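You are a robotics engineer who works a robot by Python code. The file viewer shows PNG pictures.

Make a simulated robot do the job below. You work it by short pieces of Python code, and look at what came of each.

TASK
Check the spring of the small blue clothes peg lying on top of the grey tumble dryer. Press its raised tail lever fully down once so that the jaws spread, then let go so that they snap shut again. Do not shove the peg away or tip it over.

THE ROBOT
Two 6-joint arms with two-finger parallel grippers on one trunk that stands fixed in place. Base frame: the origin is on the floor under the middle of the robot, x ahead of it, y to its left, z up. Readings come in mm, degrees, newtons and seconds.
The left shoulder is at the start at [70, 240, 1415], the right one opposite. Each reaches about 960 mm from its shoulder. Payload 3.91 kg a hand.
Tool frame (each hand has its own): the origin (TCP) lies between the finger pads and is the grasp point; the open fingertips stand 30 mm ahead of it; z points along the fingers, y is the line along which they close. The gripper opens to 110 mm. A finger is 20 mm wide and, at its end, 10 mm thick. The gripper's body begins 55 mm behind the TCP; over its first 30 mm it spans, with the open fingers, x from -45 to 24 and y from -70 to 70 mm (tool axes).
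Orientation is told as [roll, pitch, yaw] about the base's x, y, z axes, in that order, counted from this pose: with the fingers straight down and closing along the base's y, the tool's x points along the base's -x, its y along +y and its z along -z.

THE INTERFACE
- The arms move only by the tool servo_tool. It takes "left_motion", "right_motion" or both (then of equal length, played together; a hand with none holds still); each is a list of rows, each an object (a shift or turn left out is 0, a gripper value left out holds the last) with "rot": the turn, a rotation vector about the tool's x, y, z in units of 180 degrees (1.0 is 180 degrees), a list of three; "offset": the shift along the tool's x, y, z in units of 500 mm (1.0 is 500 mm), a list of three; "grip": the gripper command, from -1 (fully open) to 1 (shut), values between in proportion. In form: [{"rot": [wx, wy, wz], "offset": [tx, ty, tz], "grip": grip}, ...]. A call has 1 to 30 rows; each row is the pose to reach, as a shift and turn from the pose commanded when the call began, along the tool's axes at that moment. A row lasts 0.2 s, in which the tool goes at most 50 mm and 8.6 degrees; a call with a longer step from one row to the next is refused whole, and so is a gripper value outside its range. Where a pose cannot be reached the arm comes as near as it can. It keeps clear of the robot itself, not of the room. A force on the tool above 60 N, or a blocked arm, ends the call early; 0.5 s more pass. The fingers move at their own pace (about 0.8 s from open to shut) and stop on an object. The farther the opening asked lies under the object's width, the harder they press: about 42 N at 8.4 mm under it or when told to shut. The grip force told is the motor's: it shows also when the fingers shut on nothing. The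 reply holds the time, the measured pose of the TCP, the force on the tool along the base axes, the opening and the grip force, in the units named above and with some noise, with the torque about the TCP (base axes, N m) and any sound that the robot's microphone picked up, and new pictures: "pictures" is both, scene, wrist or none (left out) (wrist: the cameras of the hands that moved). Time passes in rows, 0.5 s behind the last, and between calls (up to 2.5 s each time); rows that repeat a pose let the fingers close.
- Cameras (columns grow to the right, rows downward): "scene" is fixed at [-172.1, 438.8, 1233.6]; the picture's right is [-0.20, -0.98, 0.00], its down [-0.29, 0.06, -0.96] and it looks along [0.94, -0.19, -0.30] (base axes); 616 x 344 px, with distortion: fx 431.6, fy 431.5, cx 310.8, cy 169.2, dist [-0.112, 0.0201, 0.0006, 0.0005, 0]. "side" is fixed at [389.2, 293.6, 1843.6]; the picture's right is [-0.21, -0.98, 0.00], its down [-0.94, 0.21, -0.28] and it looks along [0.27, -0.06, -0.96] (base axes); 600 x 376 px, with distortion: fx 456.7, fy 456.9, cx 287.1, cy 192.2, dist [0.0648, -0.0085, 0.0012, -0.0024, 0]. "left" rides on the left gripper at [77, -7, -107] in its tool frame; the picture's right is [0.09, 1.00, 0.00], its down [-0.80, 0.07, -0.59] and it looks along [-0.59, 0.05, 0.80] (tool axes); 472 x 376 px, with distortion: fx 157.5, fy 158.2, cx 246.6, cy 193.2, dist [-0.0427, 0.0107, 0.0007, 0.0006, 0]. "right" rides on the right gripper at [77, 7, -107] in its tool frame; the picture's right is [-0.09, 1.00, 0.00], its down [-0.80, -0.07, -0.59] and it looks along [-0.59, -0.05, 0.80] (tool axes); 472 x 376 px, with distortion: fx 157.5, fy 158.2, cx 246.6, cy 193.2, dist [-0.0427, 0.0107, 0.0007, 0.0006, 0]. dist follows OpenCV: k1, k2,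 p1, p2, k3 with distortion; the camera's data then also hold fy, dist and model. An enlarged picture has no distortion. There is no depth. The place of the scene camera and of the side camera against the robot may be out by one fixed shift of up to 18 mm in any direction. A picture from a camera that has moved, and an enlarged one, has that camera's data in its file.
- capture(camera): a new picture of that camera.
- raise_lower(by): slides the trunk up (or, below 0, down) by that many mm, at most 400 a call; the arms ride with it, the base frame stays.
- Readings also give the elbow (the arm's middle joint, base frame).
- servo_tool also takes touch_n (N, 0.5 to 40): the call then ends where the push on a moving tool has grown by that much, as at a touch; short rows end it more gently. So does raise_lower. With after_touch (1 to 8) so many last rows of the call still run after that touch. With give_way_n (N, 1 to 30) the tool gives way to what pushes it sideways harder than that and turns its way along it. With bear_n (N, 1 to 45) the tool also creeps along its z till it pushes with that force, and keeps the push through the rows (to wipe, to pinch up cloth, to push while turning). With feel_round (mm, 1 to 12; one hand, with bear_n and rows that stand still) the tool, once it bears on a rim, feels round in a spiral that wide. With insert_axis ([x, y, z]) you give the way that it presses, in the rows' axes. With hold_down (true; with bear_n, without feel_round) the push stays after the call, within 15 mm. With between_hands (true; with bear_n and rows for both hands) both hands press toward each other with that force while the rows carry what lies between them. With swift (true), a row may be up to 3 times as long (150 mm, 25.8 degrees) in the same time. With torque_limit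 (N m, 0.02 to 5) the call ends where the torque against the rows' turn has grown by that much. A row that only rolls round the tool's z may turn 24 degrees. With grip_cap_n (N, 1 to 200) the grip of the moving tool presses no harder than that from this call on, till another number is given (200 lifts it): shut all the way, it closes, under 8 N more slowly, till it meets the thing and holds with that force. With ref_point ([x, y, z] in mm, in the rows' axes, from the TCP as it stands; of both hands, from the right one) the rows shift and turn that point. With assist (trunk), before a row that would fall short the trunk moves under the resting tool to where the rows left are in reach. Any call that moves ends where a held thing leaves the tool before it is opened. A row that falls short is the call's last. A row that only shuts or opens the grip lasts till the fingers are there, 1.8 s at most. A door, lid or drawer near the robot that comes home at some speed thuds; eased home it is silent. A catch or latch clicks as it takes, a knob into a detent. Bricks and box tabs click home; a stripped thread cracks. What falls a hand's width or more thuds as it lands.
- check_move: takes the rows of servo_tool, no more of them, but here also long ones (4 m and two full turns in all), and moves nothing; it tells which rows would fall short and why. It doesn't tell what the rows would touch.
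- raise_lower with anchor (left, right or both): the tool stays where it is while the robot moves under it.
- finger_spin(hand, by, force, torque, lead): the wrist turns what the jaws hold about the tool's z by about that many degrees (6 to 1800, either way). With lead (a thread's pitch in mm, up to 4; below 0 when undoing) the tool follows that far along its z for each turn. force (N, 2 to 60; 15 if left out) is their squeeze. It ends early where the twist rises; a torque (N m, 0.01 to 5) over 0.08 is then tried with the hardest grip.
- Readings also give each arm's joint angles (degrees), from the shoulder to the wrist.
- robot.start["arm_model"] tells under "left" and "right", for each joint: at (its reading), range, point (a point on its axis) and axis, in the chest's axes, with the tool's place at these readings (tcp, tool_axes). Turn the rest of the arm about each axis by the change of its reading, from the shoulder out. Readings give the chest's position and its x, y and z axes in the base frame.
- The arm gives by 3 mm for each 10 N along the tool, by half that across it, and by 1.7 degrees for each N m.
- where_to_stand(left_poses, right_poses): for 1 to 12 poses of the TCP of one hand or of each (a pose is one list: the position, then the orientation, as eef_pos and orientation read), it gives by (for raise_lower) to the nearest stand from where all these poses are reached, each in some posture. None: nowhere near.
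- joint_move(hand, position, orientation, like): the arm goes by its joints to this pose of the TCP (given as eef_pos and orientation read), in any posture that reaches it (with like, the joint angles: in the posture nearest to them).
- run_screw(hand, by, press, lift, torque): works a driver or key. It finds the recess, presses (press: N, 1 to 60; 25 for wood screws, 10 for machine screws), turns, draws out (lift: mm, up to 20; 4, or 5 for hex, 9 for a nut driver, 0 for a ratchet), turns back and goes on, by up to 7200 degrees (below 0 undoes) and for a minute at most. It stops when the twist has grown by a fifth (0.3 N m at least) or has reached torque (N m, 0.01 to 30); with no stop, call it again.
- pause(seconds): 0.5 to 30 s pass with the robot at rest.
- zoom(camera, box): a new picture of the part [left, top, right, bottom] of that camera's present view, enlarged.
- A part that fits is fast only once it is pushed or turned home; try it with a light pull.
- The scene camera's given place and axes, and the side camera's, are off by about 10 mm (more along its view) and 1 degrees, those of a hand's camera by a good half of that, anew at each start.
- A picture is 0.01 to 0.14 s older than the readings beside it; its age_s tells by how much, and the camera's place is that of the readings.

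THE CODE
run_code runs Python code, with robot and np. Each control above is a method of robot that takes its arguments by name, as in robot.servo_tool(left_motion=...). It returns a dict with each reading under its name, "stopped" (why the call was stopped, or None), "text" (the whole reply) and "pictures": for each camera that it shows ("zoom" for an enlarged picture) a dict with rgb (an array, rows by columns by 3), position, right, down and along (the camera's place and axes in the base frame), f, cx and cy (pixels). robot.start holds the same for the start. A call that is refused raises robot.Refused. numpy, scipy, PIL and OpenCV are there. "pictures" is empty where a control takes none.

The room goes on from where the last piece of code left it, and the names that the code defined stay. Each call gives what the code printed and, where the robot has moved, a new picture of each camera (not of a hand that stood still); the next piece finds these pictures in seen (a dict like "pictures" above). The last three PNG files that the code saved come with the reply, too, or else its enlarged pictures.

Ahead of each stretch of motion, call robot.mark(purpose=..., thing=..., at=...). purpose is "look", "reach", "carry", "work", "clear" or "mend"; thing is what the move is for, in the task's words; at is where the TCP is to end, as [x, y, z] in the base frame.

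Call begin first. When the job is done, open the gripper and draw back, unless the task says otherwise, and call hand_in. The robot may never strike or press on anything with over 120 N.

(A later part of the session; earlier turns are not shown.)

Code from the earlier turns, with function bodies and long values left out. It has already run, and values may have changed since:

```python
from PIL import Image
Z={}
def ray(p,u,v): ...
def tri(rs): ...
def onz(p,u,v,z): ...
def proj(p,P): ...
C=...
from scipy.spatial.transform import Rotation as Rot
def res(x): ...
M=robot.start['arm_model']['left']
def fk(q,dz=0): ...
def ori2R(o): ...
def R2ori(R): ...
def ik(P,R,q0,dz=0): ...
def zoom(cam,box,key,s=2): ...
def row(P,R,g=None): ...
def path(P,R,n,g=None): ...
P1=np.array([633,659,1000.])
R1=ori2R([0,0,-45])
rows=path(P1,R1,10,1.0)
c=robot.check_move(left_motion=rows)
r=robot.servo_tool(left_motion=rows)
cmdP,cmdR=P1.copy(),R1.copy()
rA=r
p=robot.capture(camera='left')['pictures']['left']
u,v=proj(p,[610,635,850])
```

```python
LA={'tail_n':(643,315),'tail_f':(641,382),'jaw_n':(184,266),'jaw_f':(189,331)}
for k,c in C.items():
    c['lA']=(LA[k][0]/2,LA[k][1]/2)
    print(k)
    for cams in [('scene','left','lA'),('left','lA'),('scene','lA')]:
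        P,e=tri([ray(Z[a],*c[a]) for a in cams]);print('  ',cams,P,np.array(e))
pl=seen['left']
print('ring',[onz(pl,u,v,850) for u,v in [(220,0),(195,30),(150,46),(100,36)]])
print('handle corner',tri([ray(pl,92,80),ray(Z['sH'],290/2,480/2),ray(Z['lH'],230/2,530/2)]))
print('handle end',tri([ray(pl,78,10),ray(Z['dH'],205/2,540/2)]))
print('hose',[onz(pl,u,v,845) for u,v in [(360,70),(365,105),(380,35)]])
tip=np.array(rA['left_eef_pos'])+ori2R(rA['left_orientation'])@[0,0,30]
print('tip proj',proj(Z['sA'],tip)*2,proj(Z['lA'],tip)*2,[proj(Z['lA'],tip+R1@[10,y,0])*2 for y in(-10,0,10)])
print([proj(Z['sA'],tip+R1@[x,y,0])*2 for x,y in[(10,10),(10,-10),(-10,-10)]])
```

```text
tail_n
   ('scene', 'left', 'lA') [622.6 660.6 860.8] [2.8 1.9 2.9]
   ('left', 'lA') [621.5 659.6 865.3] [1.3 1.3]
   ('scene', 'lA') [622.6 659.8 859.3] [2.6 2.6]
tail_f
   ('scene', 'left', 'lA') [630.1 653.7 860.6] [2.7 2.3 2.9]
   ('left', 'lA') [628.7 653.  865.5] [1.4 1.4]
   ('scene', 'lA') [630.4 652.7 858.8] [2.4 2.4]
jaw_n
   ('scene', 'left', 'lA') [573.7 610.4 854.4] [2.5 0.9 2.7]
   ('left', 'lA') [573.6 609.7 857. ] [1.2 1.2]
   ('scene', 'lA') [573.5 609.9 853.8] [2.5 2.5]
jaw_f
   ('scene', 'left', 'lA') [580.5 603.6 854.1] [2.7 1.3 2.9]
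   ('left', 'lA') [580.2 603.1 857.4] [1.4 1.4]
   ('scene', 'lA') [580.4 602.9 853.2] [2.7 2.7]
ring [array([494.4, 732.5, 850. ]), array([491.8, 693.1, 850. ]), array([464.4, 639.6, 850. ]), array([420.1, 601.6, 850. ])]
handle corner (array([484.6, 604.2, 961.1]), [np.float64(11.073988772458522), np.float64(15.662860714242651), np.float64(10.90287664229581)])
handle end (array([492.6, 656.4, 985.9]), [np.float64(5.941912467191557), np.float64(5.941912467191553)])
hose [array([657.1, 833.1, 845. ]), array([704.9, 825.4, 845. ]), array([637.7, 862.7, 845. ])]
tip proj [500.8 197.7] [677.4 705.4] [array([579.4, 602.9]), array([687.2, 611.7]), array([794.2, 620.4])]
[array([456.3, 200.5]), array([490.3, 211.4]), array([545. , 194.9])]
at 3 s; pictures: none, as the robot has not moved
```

```python
robot.mark(purpose='reach',thing='raised tail lever of the small blue clothes peg',at=[629,659,922])
r=robot.raise_lower(by=-80);print(r['text']);rB=r
p=robot.capture(camera='left')['pictures']['left']
u,v=proj(p,[610,640,860]);print(u,v)
zoom('left',[int(u-55),int(v-25),int(u+55),int(v+62)],'lB');
zoom('scene',[92,215,152,265],'sB');
```

```text
clock: 5.2
left_eef_pos: [630.3, 659.3, 923.9]
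left_orientation: [-0.1, 0.0, -45.1]
left_wrist_force: [-2.3, 0.2, -0.2]
left_wrist_torque: [0.0, 0.0, 0.01]
left_opening: 0.1
left_finger_force: 32.1
left_joint angles: [43.3, 37.7, 0.0, 44.0, 26.5, -93.4, -71.3]
left_elbow: [309.5, 489.9, 1112.9]
right_eef_pos: [724.8, -238.5, 1023.0]
right_orientation: [-0.1, 0.0, 0.0]
right_wrist_force: [0.5, 0.4, -0.7]
right_wrist_torque: [-0.03, -0.06, -0.01]
right_opening: 109.9
right_finger_force: 0.0
right_joint angles: [48.0, 0.0, 0.0, 68.0, 0.0, -115.8, 0.0]
right_elbow: [387.9, -237.9, 1079.3]
trunk travel left (down, up): [-830.0, 110.0]
chest position: [3.7, 0.8, 1333.7]
chest axes: [[1.0, 0.0, -0.0034], [0.0, 1.0, -0.0012], [0.0034, 0.0012, 1.0]]
222.42366775723883 158.2917943849739
at 5 s; pictures: scene, right, left, side, lB.png, sB.png
```

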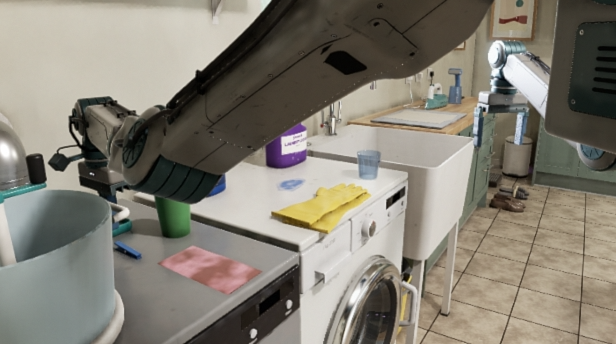

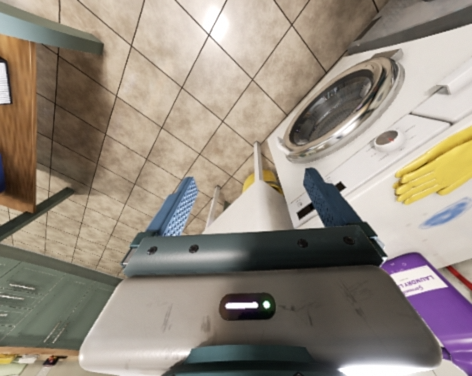

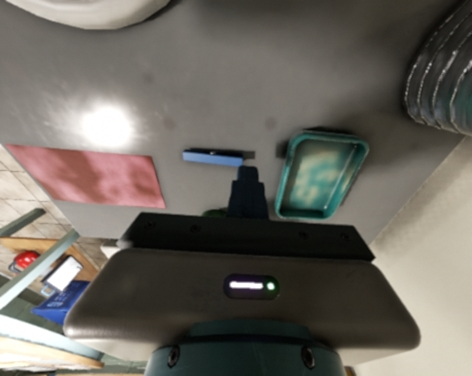

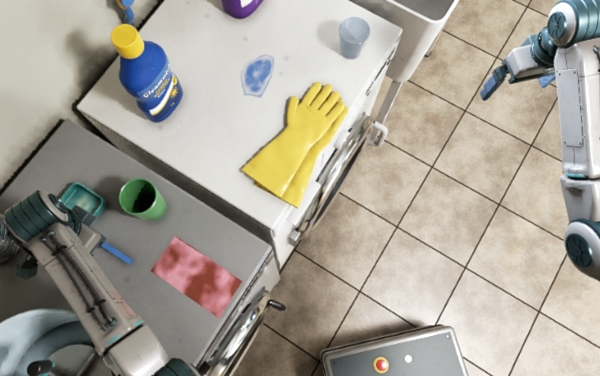

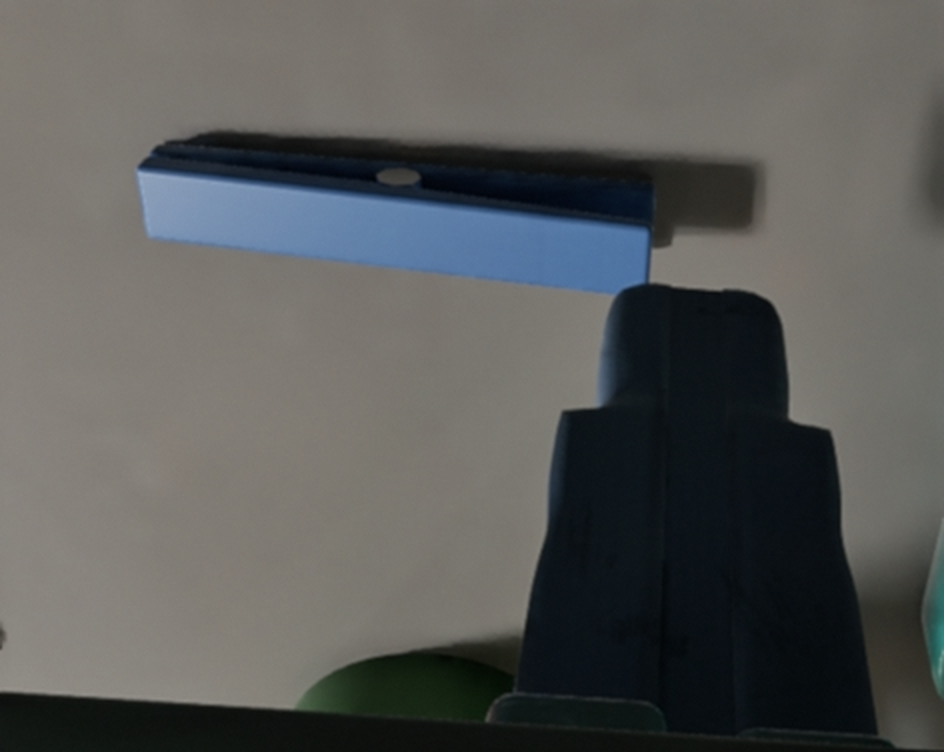

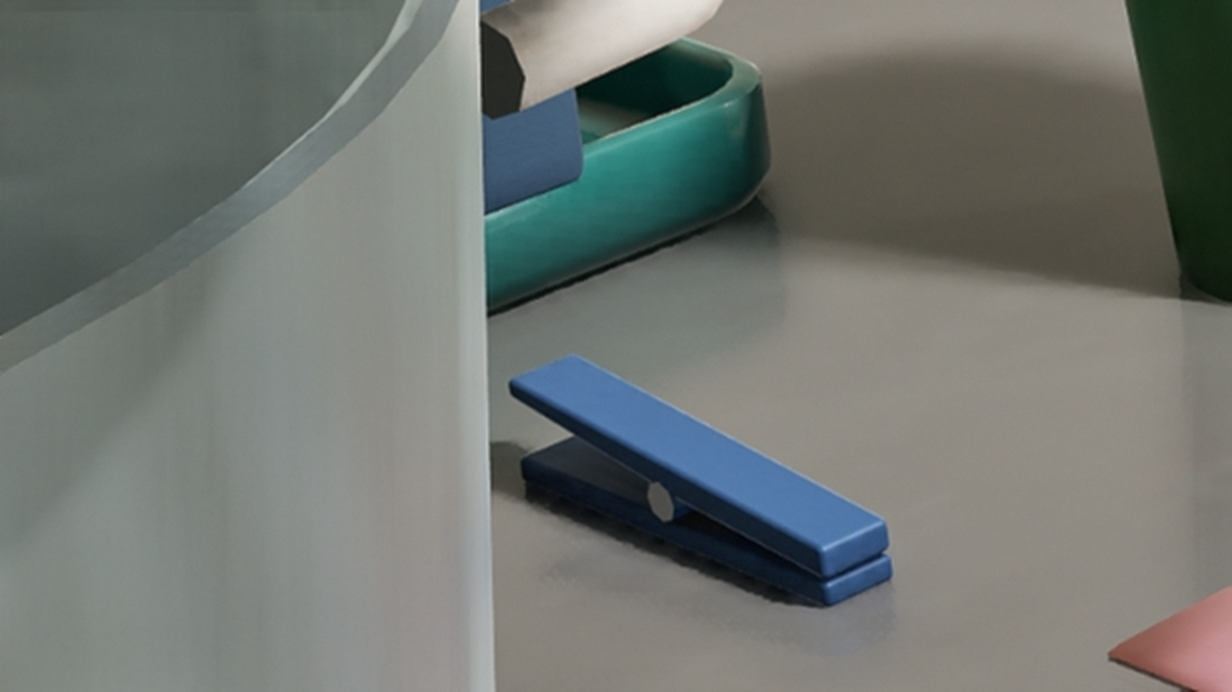

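```python
LB={'tail_n':(651,229),'jaw_n':(140,170),'jaw_f':(149,237)}
for k in LB:
    c=C[k];c['lB']=(LB[k][0]/2,LB[k][1]/2)
    print(k)
    for cams in [('left','lA','lB'),('lA','lB'),('left','lB'),('scene','lB')]:
        P,e=tri([ray(Z[a],*c[a]) for a in cams]);print('  ',cams,P,np.array(e))
print(Z['lB']['position'],seen['left']['position'],Z['lA']['position'])
tip=np.array(rB['left_eef_pos'])+ori2R(rB['left_orientation'])@[0,0,30]
print([proj(Z['lB'],tip+R1@[10,y,0])*2 for y in(-10,0,10)])
print([proj(Z['sB'],tip+R1@[x,y,0])*2 for x,y in[(10,10),(10,-10),(-10,-10)]])
zoom('side',[75,222,145,272],'dB')
print([proj(Z['dB'],tip+R1@[x,y,0])*2 for x,y in[(10,10),(10,-10),(-10,-10),(-10,10)]])
zoom('side',[0,180,240,376],'dB2');
```

```text
tail_n
   ('left', 'lA', 'lB') [622.3 659.6 865.2] [1.9 0.9 1.4]
   ('lA', 'lB') [622.  660.  869.2] [0.6 0.6]
   ('left', 'lB') [622.5 660.1 864.7] [1.6 1.6]
   ('scene', 'lB') [624.1 660.1 859.1] [2.9 2.9]
jaw_n
   ('left', 'lA', 'lB') [574.4 609.5 856.7] [1.8 0.9 1.3]
   ('lA', 'lB') [575.1 607.7 854.4] [0.6 0.6]
   ('left', 'lB') [574.5 610.  856.3] [1.5 1.5]
   ('scene', 'lB') [574.5 610.2 853.7] [2.7 2.7]
jaw_f
   ('left', 'lA', 'lB') [581.  602.9 857.2] [2.  0.9 1.4]
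   ('lA', 'lB') [581.9 601.3 855.7] [0.6 0.6]
   ('left', 'lB') [581.1 603.3 856.8] [1.7 1.7]
   ('scene', 'lB') [581.2 603.  853.4] [3. 3.]
[ 570.2  710.2 1029.8] [ 570.2  710.2 1029.8] [ 569.   709.5 1107.9]
[array([601.6, 287. ]), array([690.2, 294.1]), array([778.3, 301.2])]
[array([404. , 136.8]), array([487. , 169.9]), array([616.8, 119.8])]
[array([184.2, 376.7]), array([297. , 454.6]), array([389.2, 333.2]), array([276.7, 256.1])]
at 5 s; pictures: dB.png, dB2.png
```

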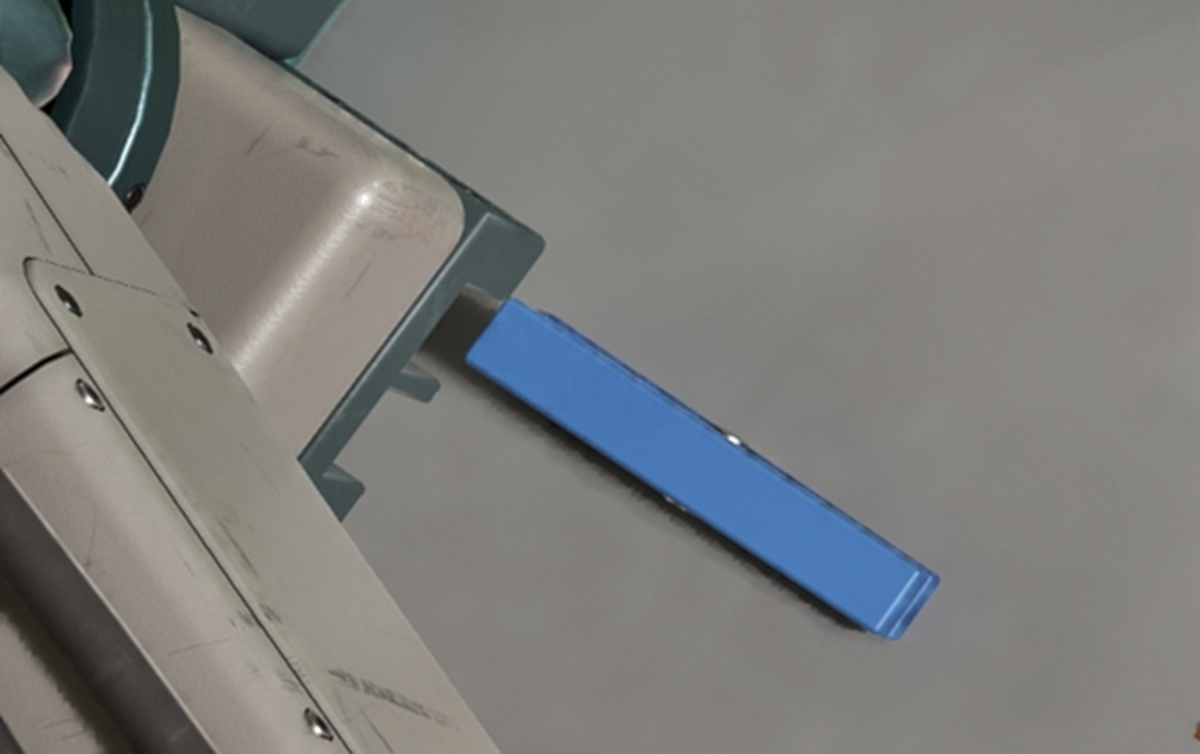

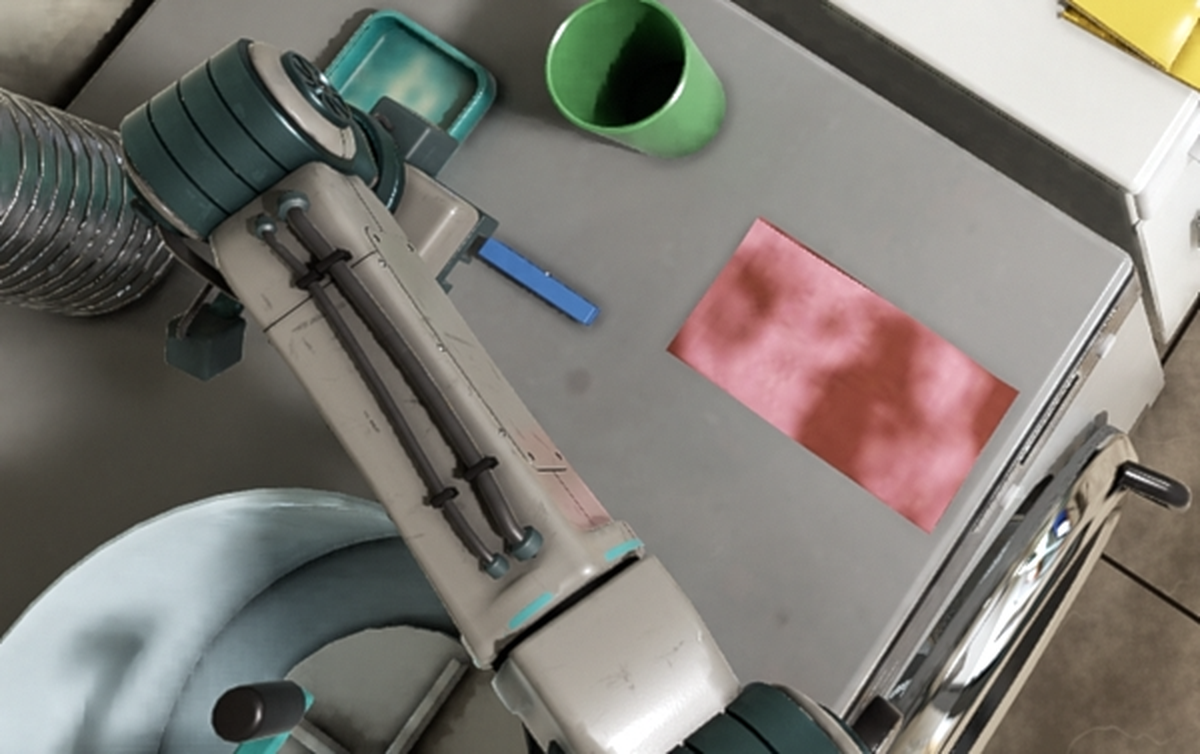

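```python
cmdP=np.array([629.8,660.0,923.0]);cmdR=R1.copy()
xy=np.array([625.1,655.7])
pts=[[628.6,658.9,919],[626.4,656.9,912],[*xy,905],[*xy,900],[*xy,897]]+[[*xy,z] for z in np.arange(895,881.4,-1.5)]
robot.mark(purpose='work',thing='raised tail lever of the small blue clothes peg',at=[float(a) for a in pts[-1]])
r=robot.servo_tool(left_motion=[row(p,R1) for p in pts],touch_n=30);print(r['text'])
cmdP=np.array(pts[-1]);print(cmdP)
zoom('left',[160,140,280,225],'lC');
zoom('scene',[92,222,152,272],'sC');
```

```text
clock: 8.7
left_eef_pos: [624.5, 654.0, 888.6]
left_orientation: [-0.1, -0.1, -45.1]
left_wrist_force: [0.5, 0.4, 11.3]
left_wrist_torque: [-0.09, 0.04, 0.02]
left_opening: 0.1
left_finger_force: 32.4
left_joint angles: [42.4, 36.5, 0.0, 40.1, 26.2, -88.7, -72.2]
left_elbow: [306.9, 485.5, 1104.0]
right_eef_pos: [724.7, -239.8, 1022.5]
right_orientation: [0.0, -0.1, 0.0]
right_wrist_force: [0.0, -0.1, 0.7]
right_wrist_torque: [0.0, 0.03, -0.03]
right_opening: 109.9
right_finger_force: 0.0
right_joint angles: [48.1, 0.0, 0.0, 67.8, -0.1, -115.7, 0.0]
right_elbow: [388.3, -240.0, 1076.0]
left joints allow a turn about the tool's z of: [100.0, -240.0]
trunk travel left (down, up): [-830.0, 110.0]
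chest position: [4.4, -1.2, 1333.7]
chest axes: [[1.0, 0.0, -0.0022], [0.0, 1.0, 0.0004], [0.0022, -0.0004, 1.0]]
heard: thud
[625.1 655.7 881.5]
at 9 s; pictures: scene, left, side, lC.png, sC.png
```

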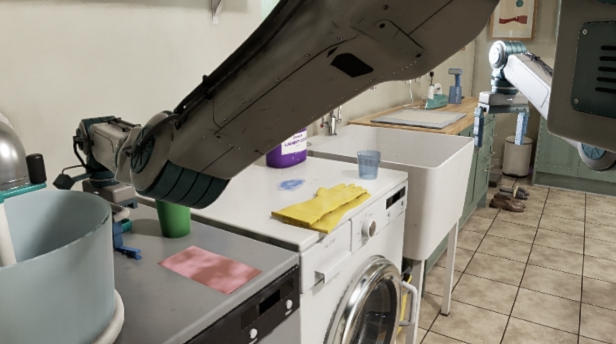

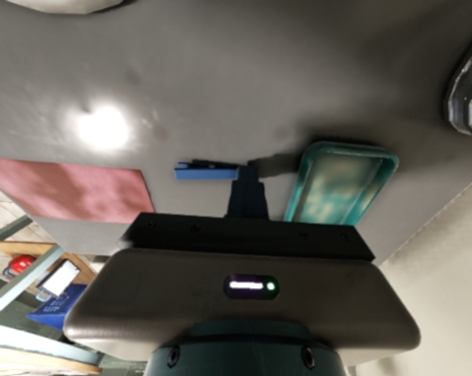

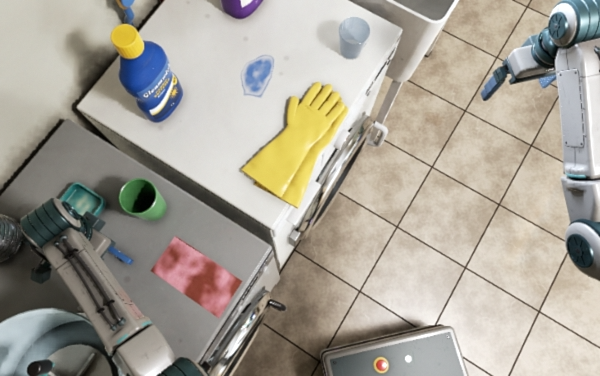

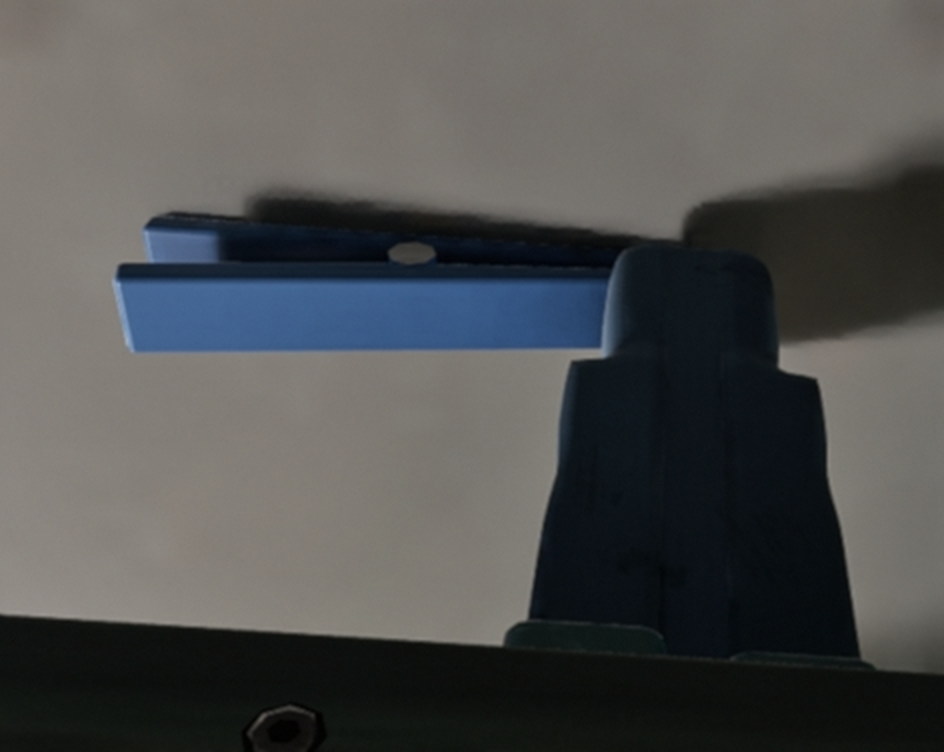

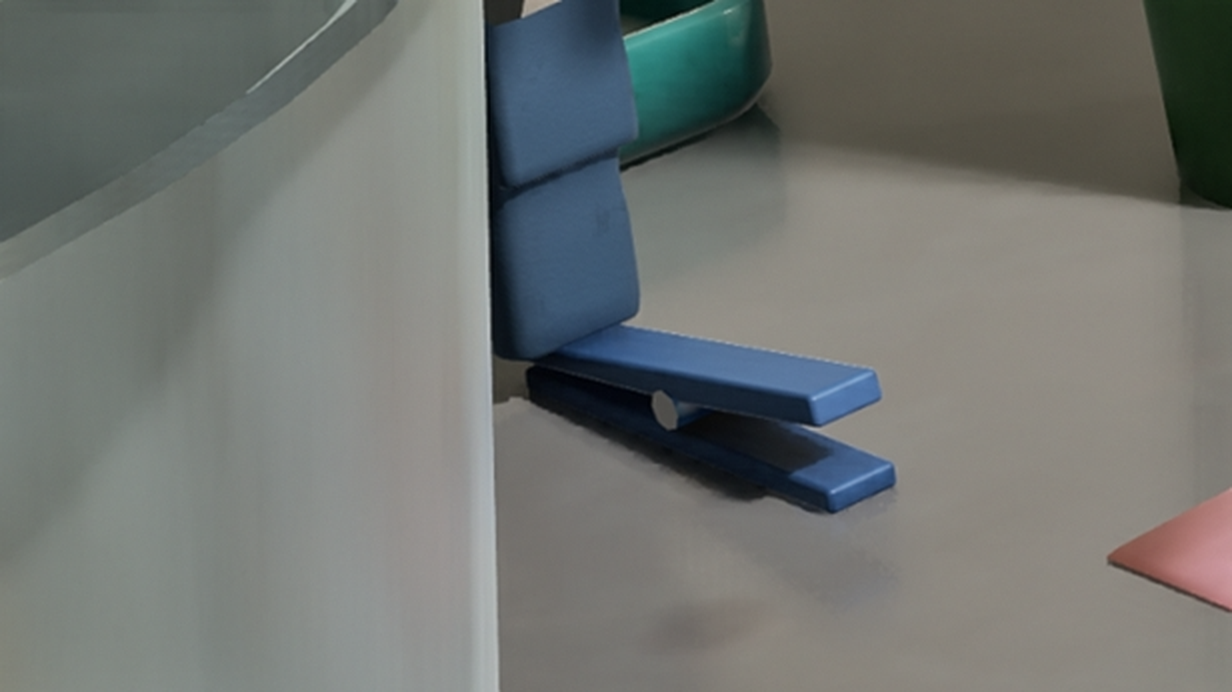

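```python
print(r['stopped'])
zoom('scene',[110,240,144,262],'sD');
print(Z['lC']['position'],seen['left']['position'])
a=np.hstack([robot.start['pictures']['side']['rgb'],seen['side']['rgb']])
b=np.hstack([robot.start['pictures']['scene']['rgb'][:,:600],seen['scene']['rgb'][:,:600]])
Image.fromarray(np.vstack([a,b])).save('cmp.png')
zoom('scene',[20,110,230,270],'sE');
```

```text
None
[563.9 706.9 994.9] [563.9 706.9 994.9]
at 9 s; pictures: sD.png, cmp.png, sE.png
```

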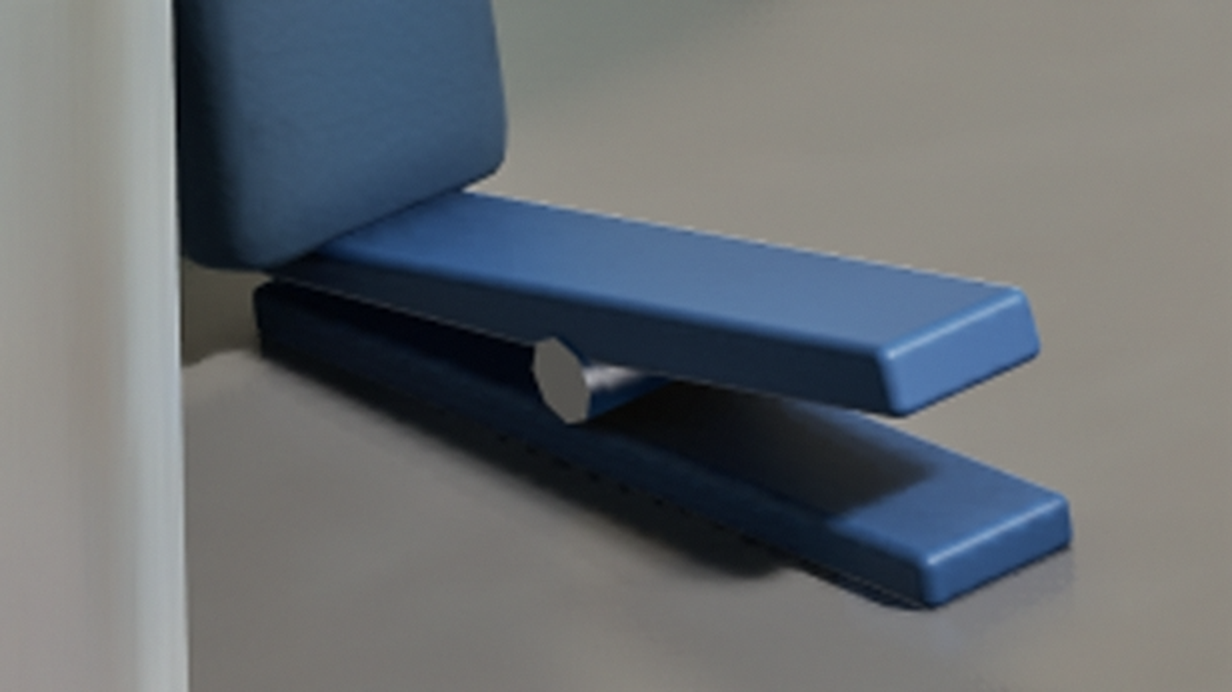

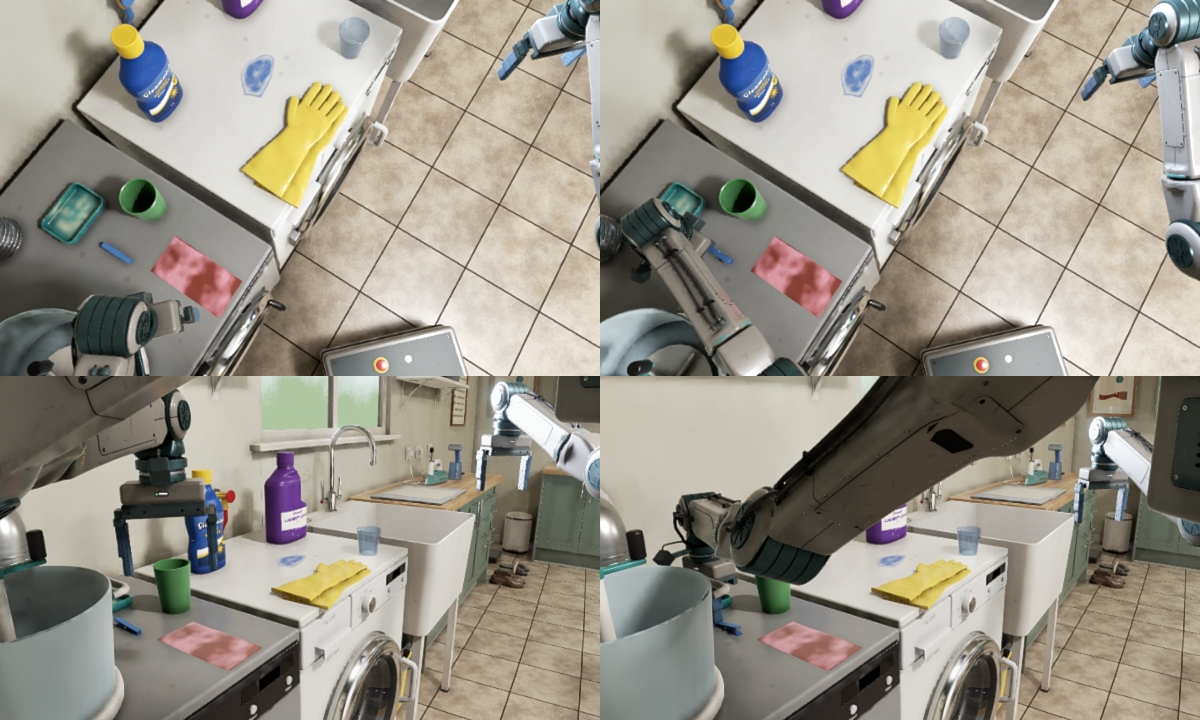

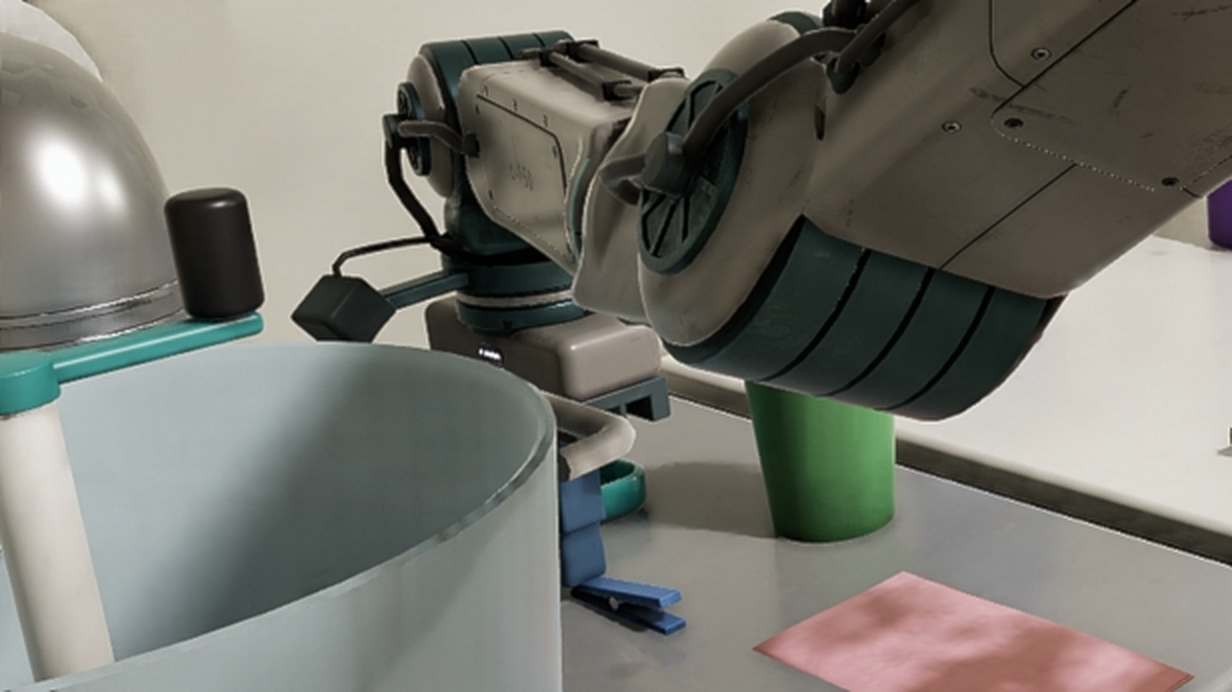

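```python
pts=[cmdP+[0,0,-d] for d in (1,2,3)]
robot.mark(purpose='work',thing='raised tail lever of the small blue clothes peg',at=[625.0,655.0,887.0])
r=robot.servo_tool(left_motion=[row(p,R1) for p in pts],touch_n=15);print(r['text'])
cmdP=np.array(pts[-1])
zoom('scene',[110,240,144,262],'sF');
```

```text
clock: 9.7
left_eef_pos: [624.5, 654.1, 888.3]
left_orientation: [0.0, -0.1, -45.1]
left_wrist_force: [-0.1, -0.7, 16.4]
left_wrist_torque: [-0.11, 0.1, 0.01]
left_opening: 0.1
left_finger_force: 33.0
left_joint angles: [42.7, 36.4, 0.0, 39.5, 26.0, -88.4, -72.4]
left_elbow: [306.8, 481.9, 1106.5]
right_eef_pos: [723.6, -240.9, 1022.9]
right_orientation: [0.0, -0.1, 0.0]
right_wrist_force: [-1.2, 0.2, 0.1]
right_wrist_torque: [-0.01, 0.01, 0.02]
right_opening: 109.9
right_finger_force: 0.1
right_joint angles: [48.1, 0.0, 0.0, 67.7, -0.1, -115.6, 0.0]
right_elbow: [386.6, -241.3, 1074.1]
left joints allow a turn about the tool's z of: [100.0, -240.0]
trunk travel left (down, up): [-830.0, 110.0]
chest position: [1.3, -0.4, 1334.5]
chest axes: [[1.0, 0.0, -0.0015], [0.0, 1.0, 0.001], [0.0015, -0.001, 1.0]]
at 10 s; pictures: scene, side, sF.png
```

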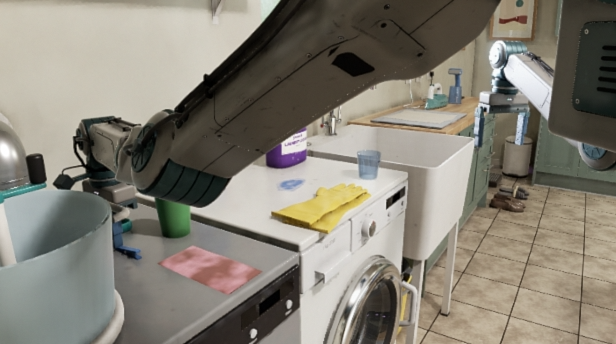

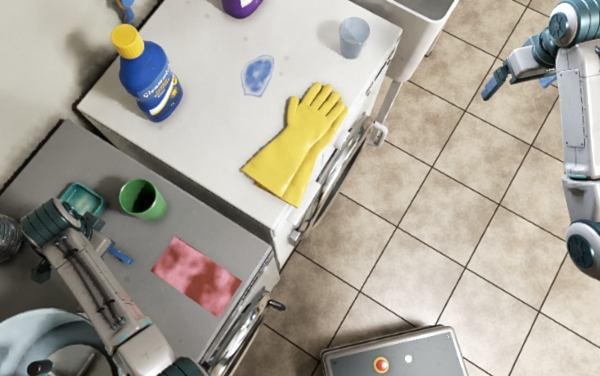

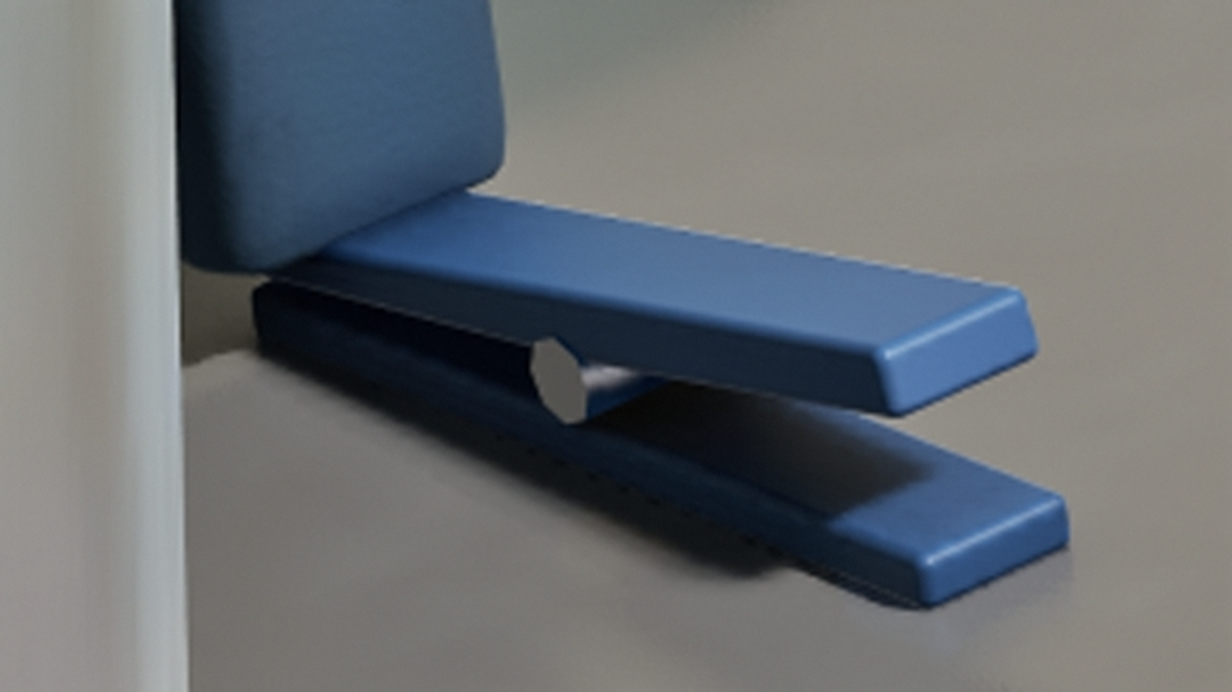

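```python
ds=[5,11,18,26,40,62,88,110,120]
rows=[row(cmdP+[0,0,d],R1,(-1.0 if d>=62 else None)) for d in ds]
robot.mark(purpose='clear',thing='small blue clothes peg',at=[625.0,655.0,1000.0])
r=robot.servo_tool(left_motion=rows);print(r['text'])
zoom('scene',[92,215,152,265],'sG');zoom('side',[75,222,145,272],'dG');
```

```text
clock: 12.6
left_eef_pos: [625.0, 655.6, 995.7]
left_orientation: [-0.2, 0.1, -45.1]
left_wrist_force: [-0.6, 0.4, -0.9]
left_wrist_torque: [0.0, 0.0, 0.0]
left_opening: 110.0
left_finger_force: 0.0
left_joint angles: [43.6, 40.4, 0.0, 54.0, 28.9, -103.5, -68.2]
left_elbow: [302.2, 508.9, 1122.0]
right_eef_pos: [724.9, -239.1, 1021.6]
right_orientation: [-0.1, 0.0, 0.0]
right_wrist_force: [0.4, 0.8, -0.1]
right_wrist_torque: [-0.01, -0.01, -0.03]
right_opening: 109.9
right_finger_force: 0.0
right_joint angles: [48.0, 0.0, 0.0, 67.9, 0.0, -115.7, 0.0]
right_elbow: [387.5, -239.7, 1075.8]
left joints allow a turn about the tool's z of: [100.0, -240.0]
trunk travel left (down, up): [-830.0, 110.0]
chest position: [5.3, 0.1, 1333.1]
chest axes: [[1.0, 0.0, -0.0037], [0.0, 1.0, -0.0013], [0.0037, 0.0013, 1.0]]
at 13 s; pictures: scene, left, side, sG.png, dG.png
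```

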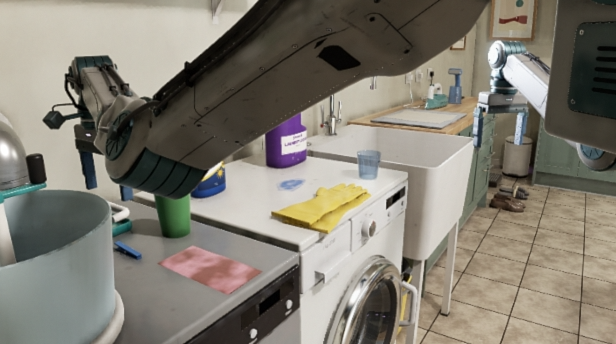

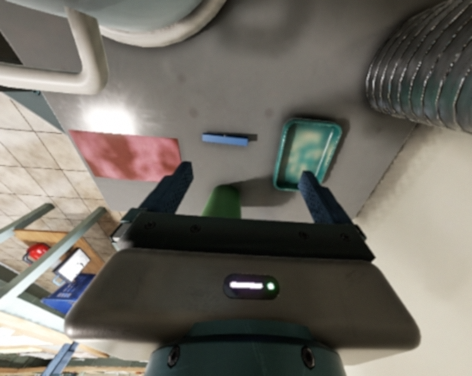

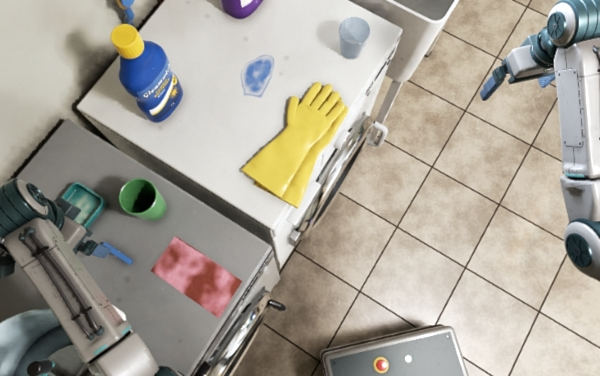

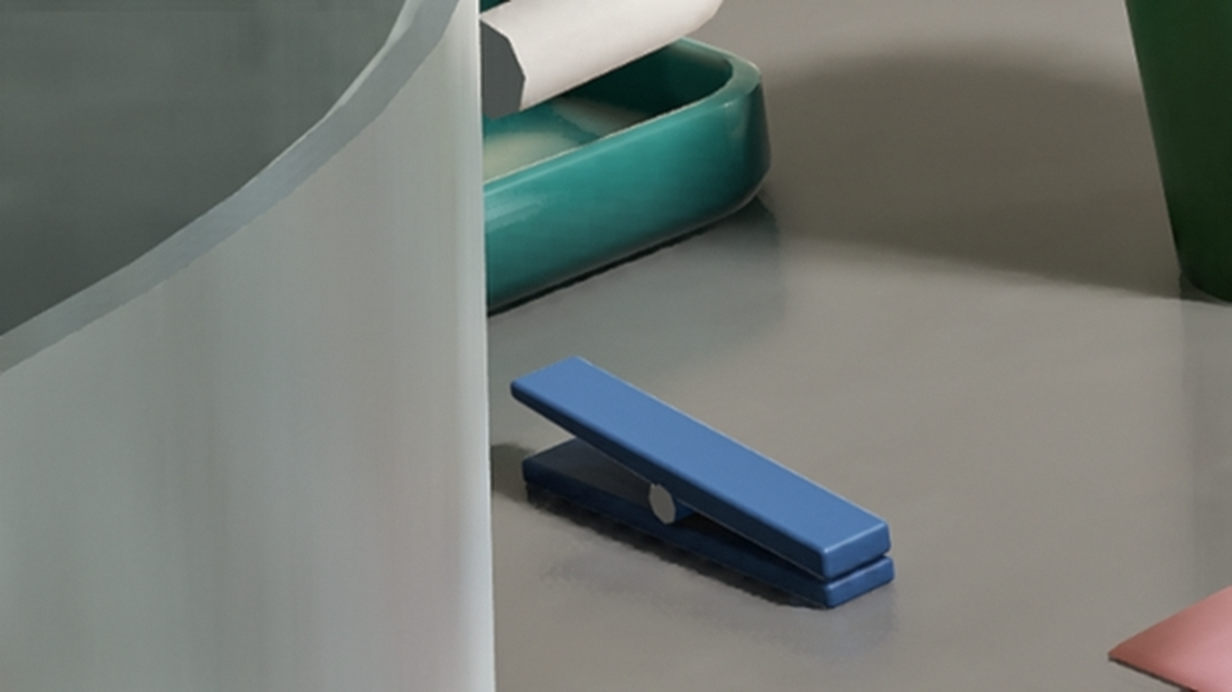

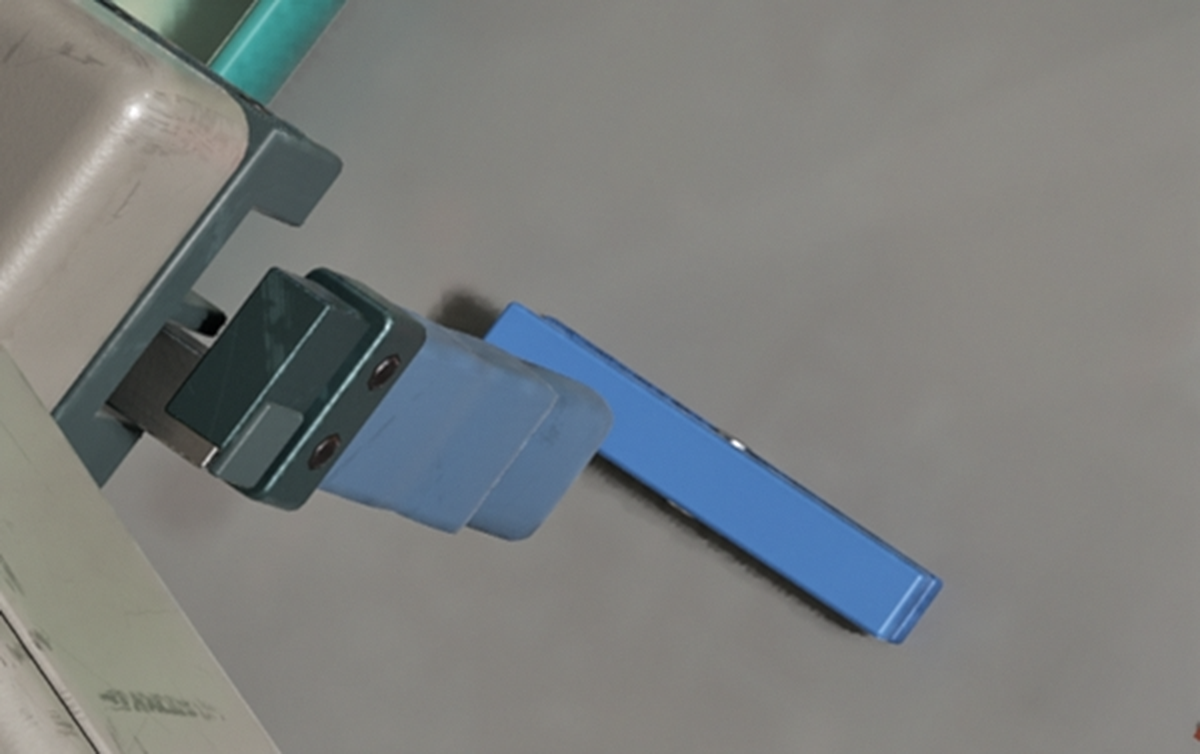

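Request:
hand_in()

```text
Handed in.
```

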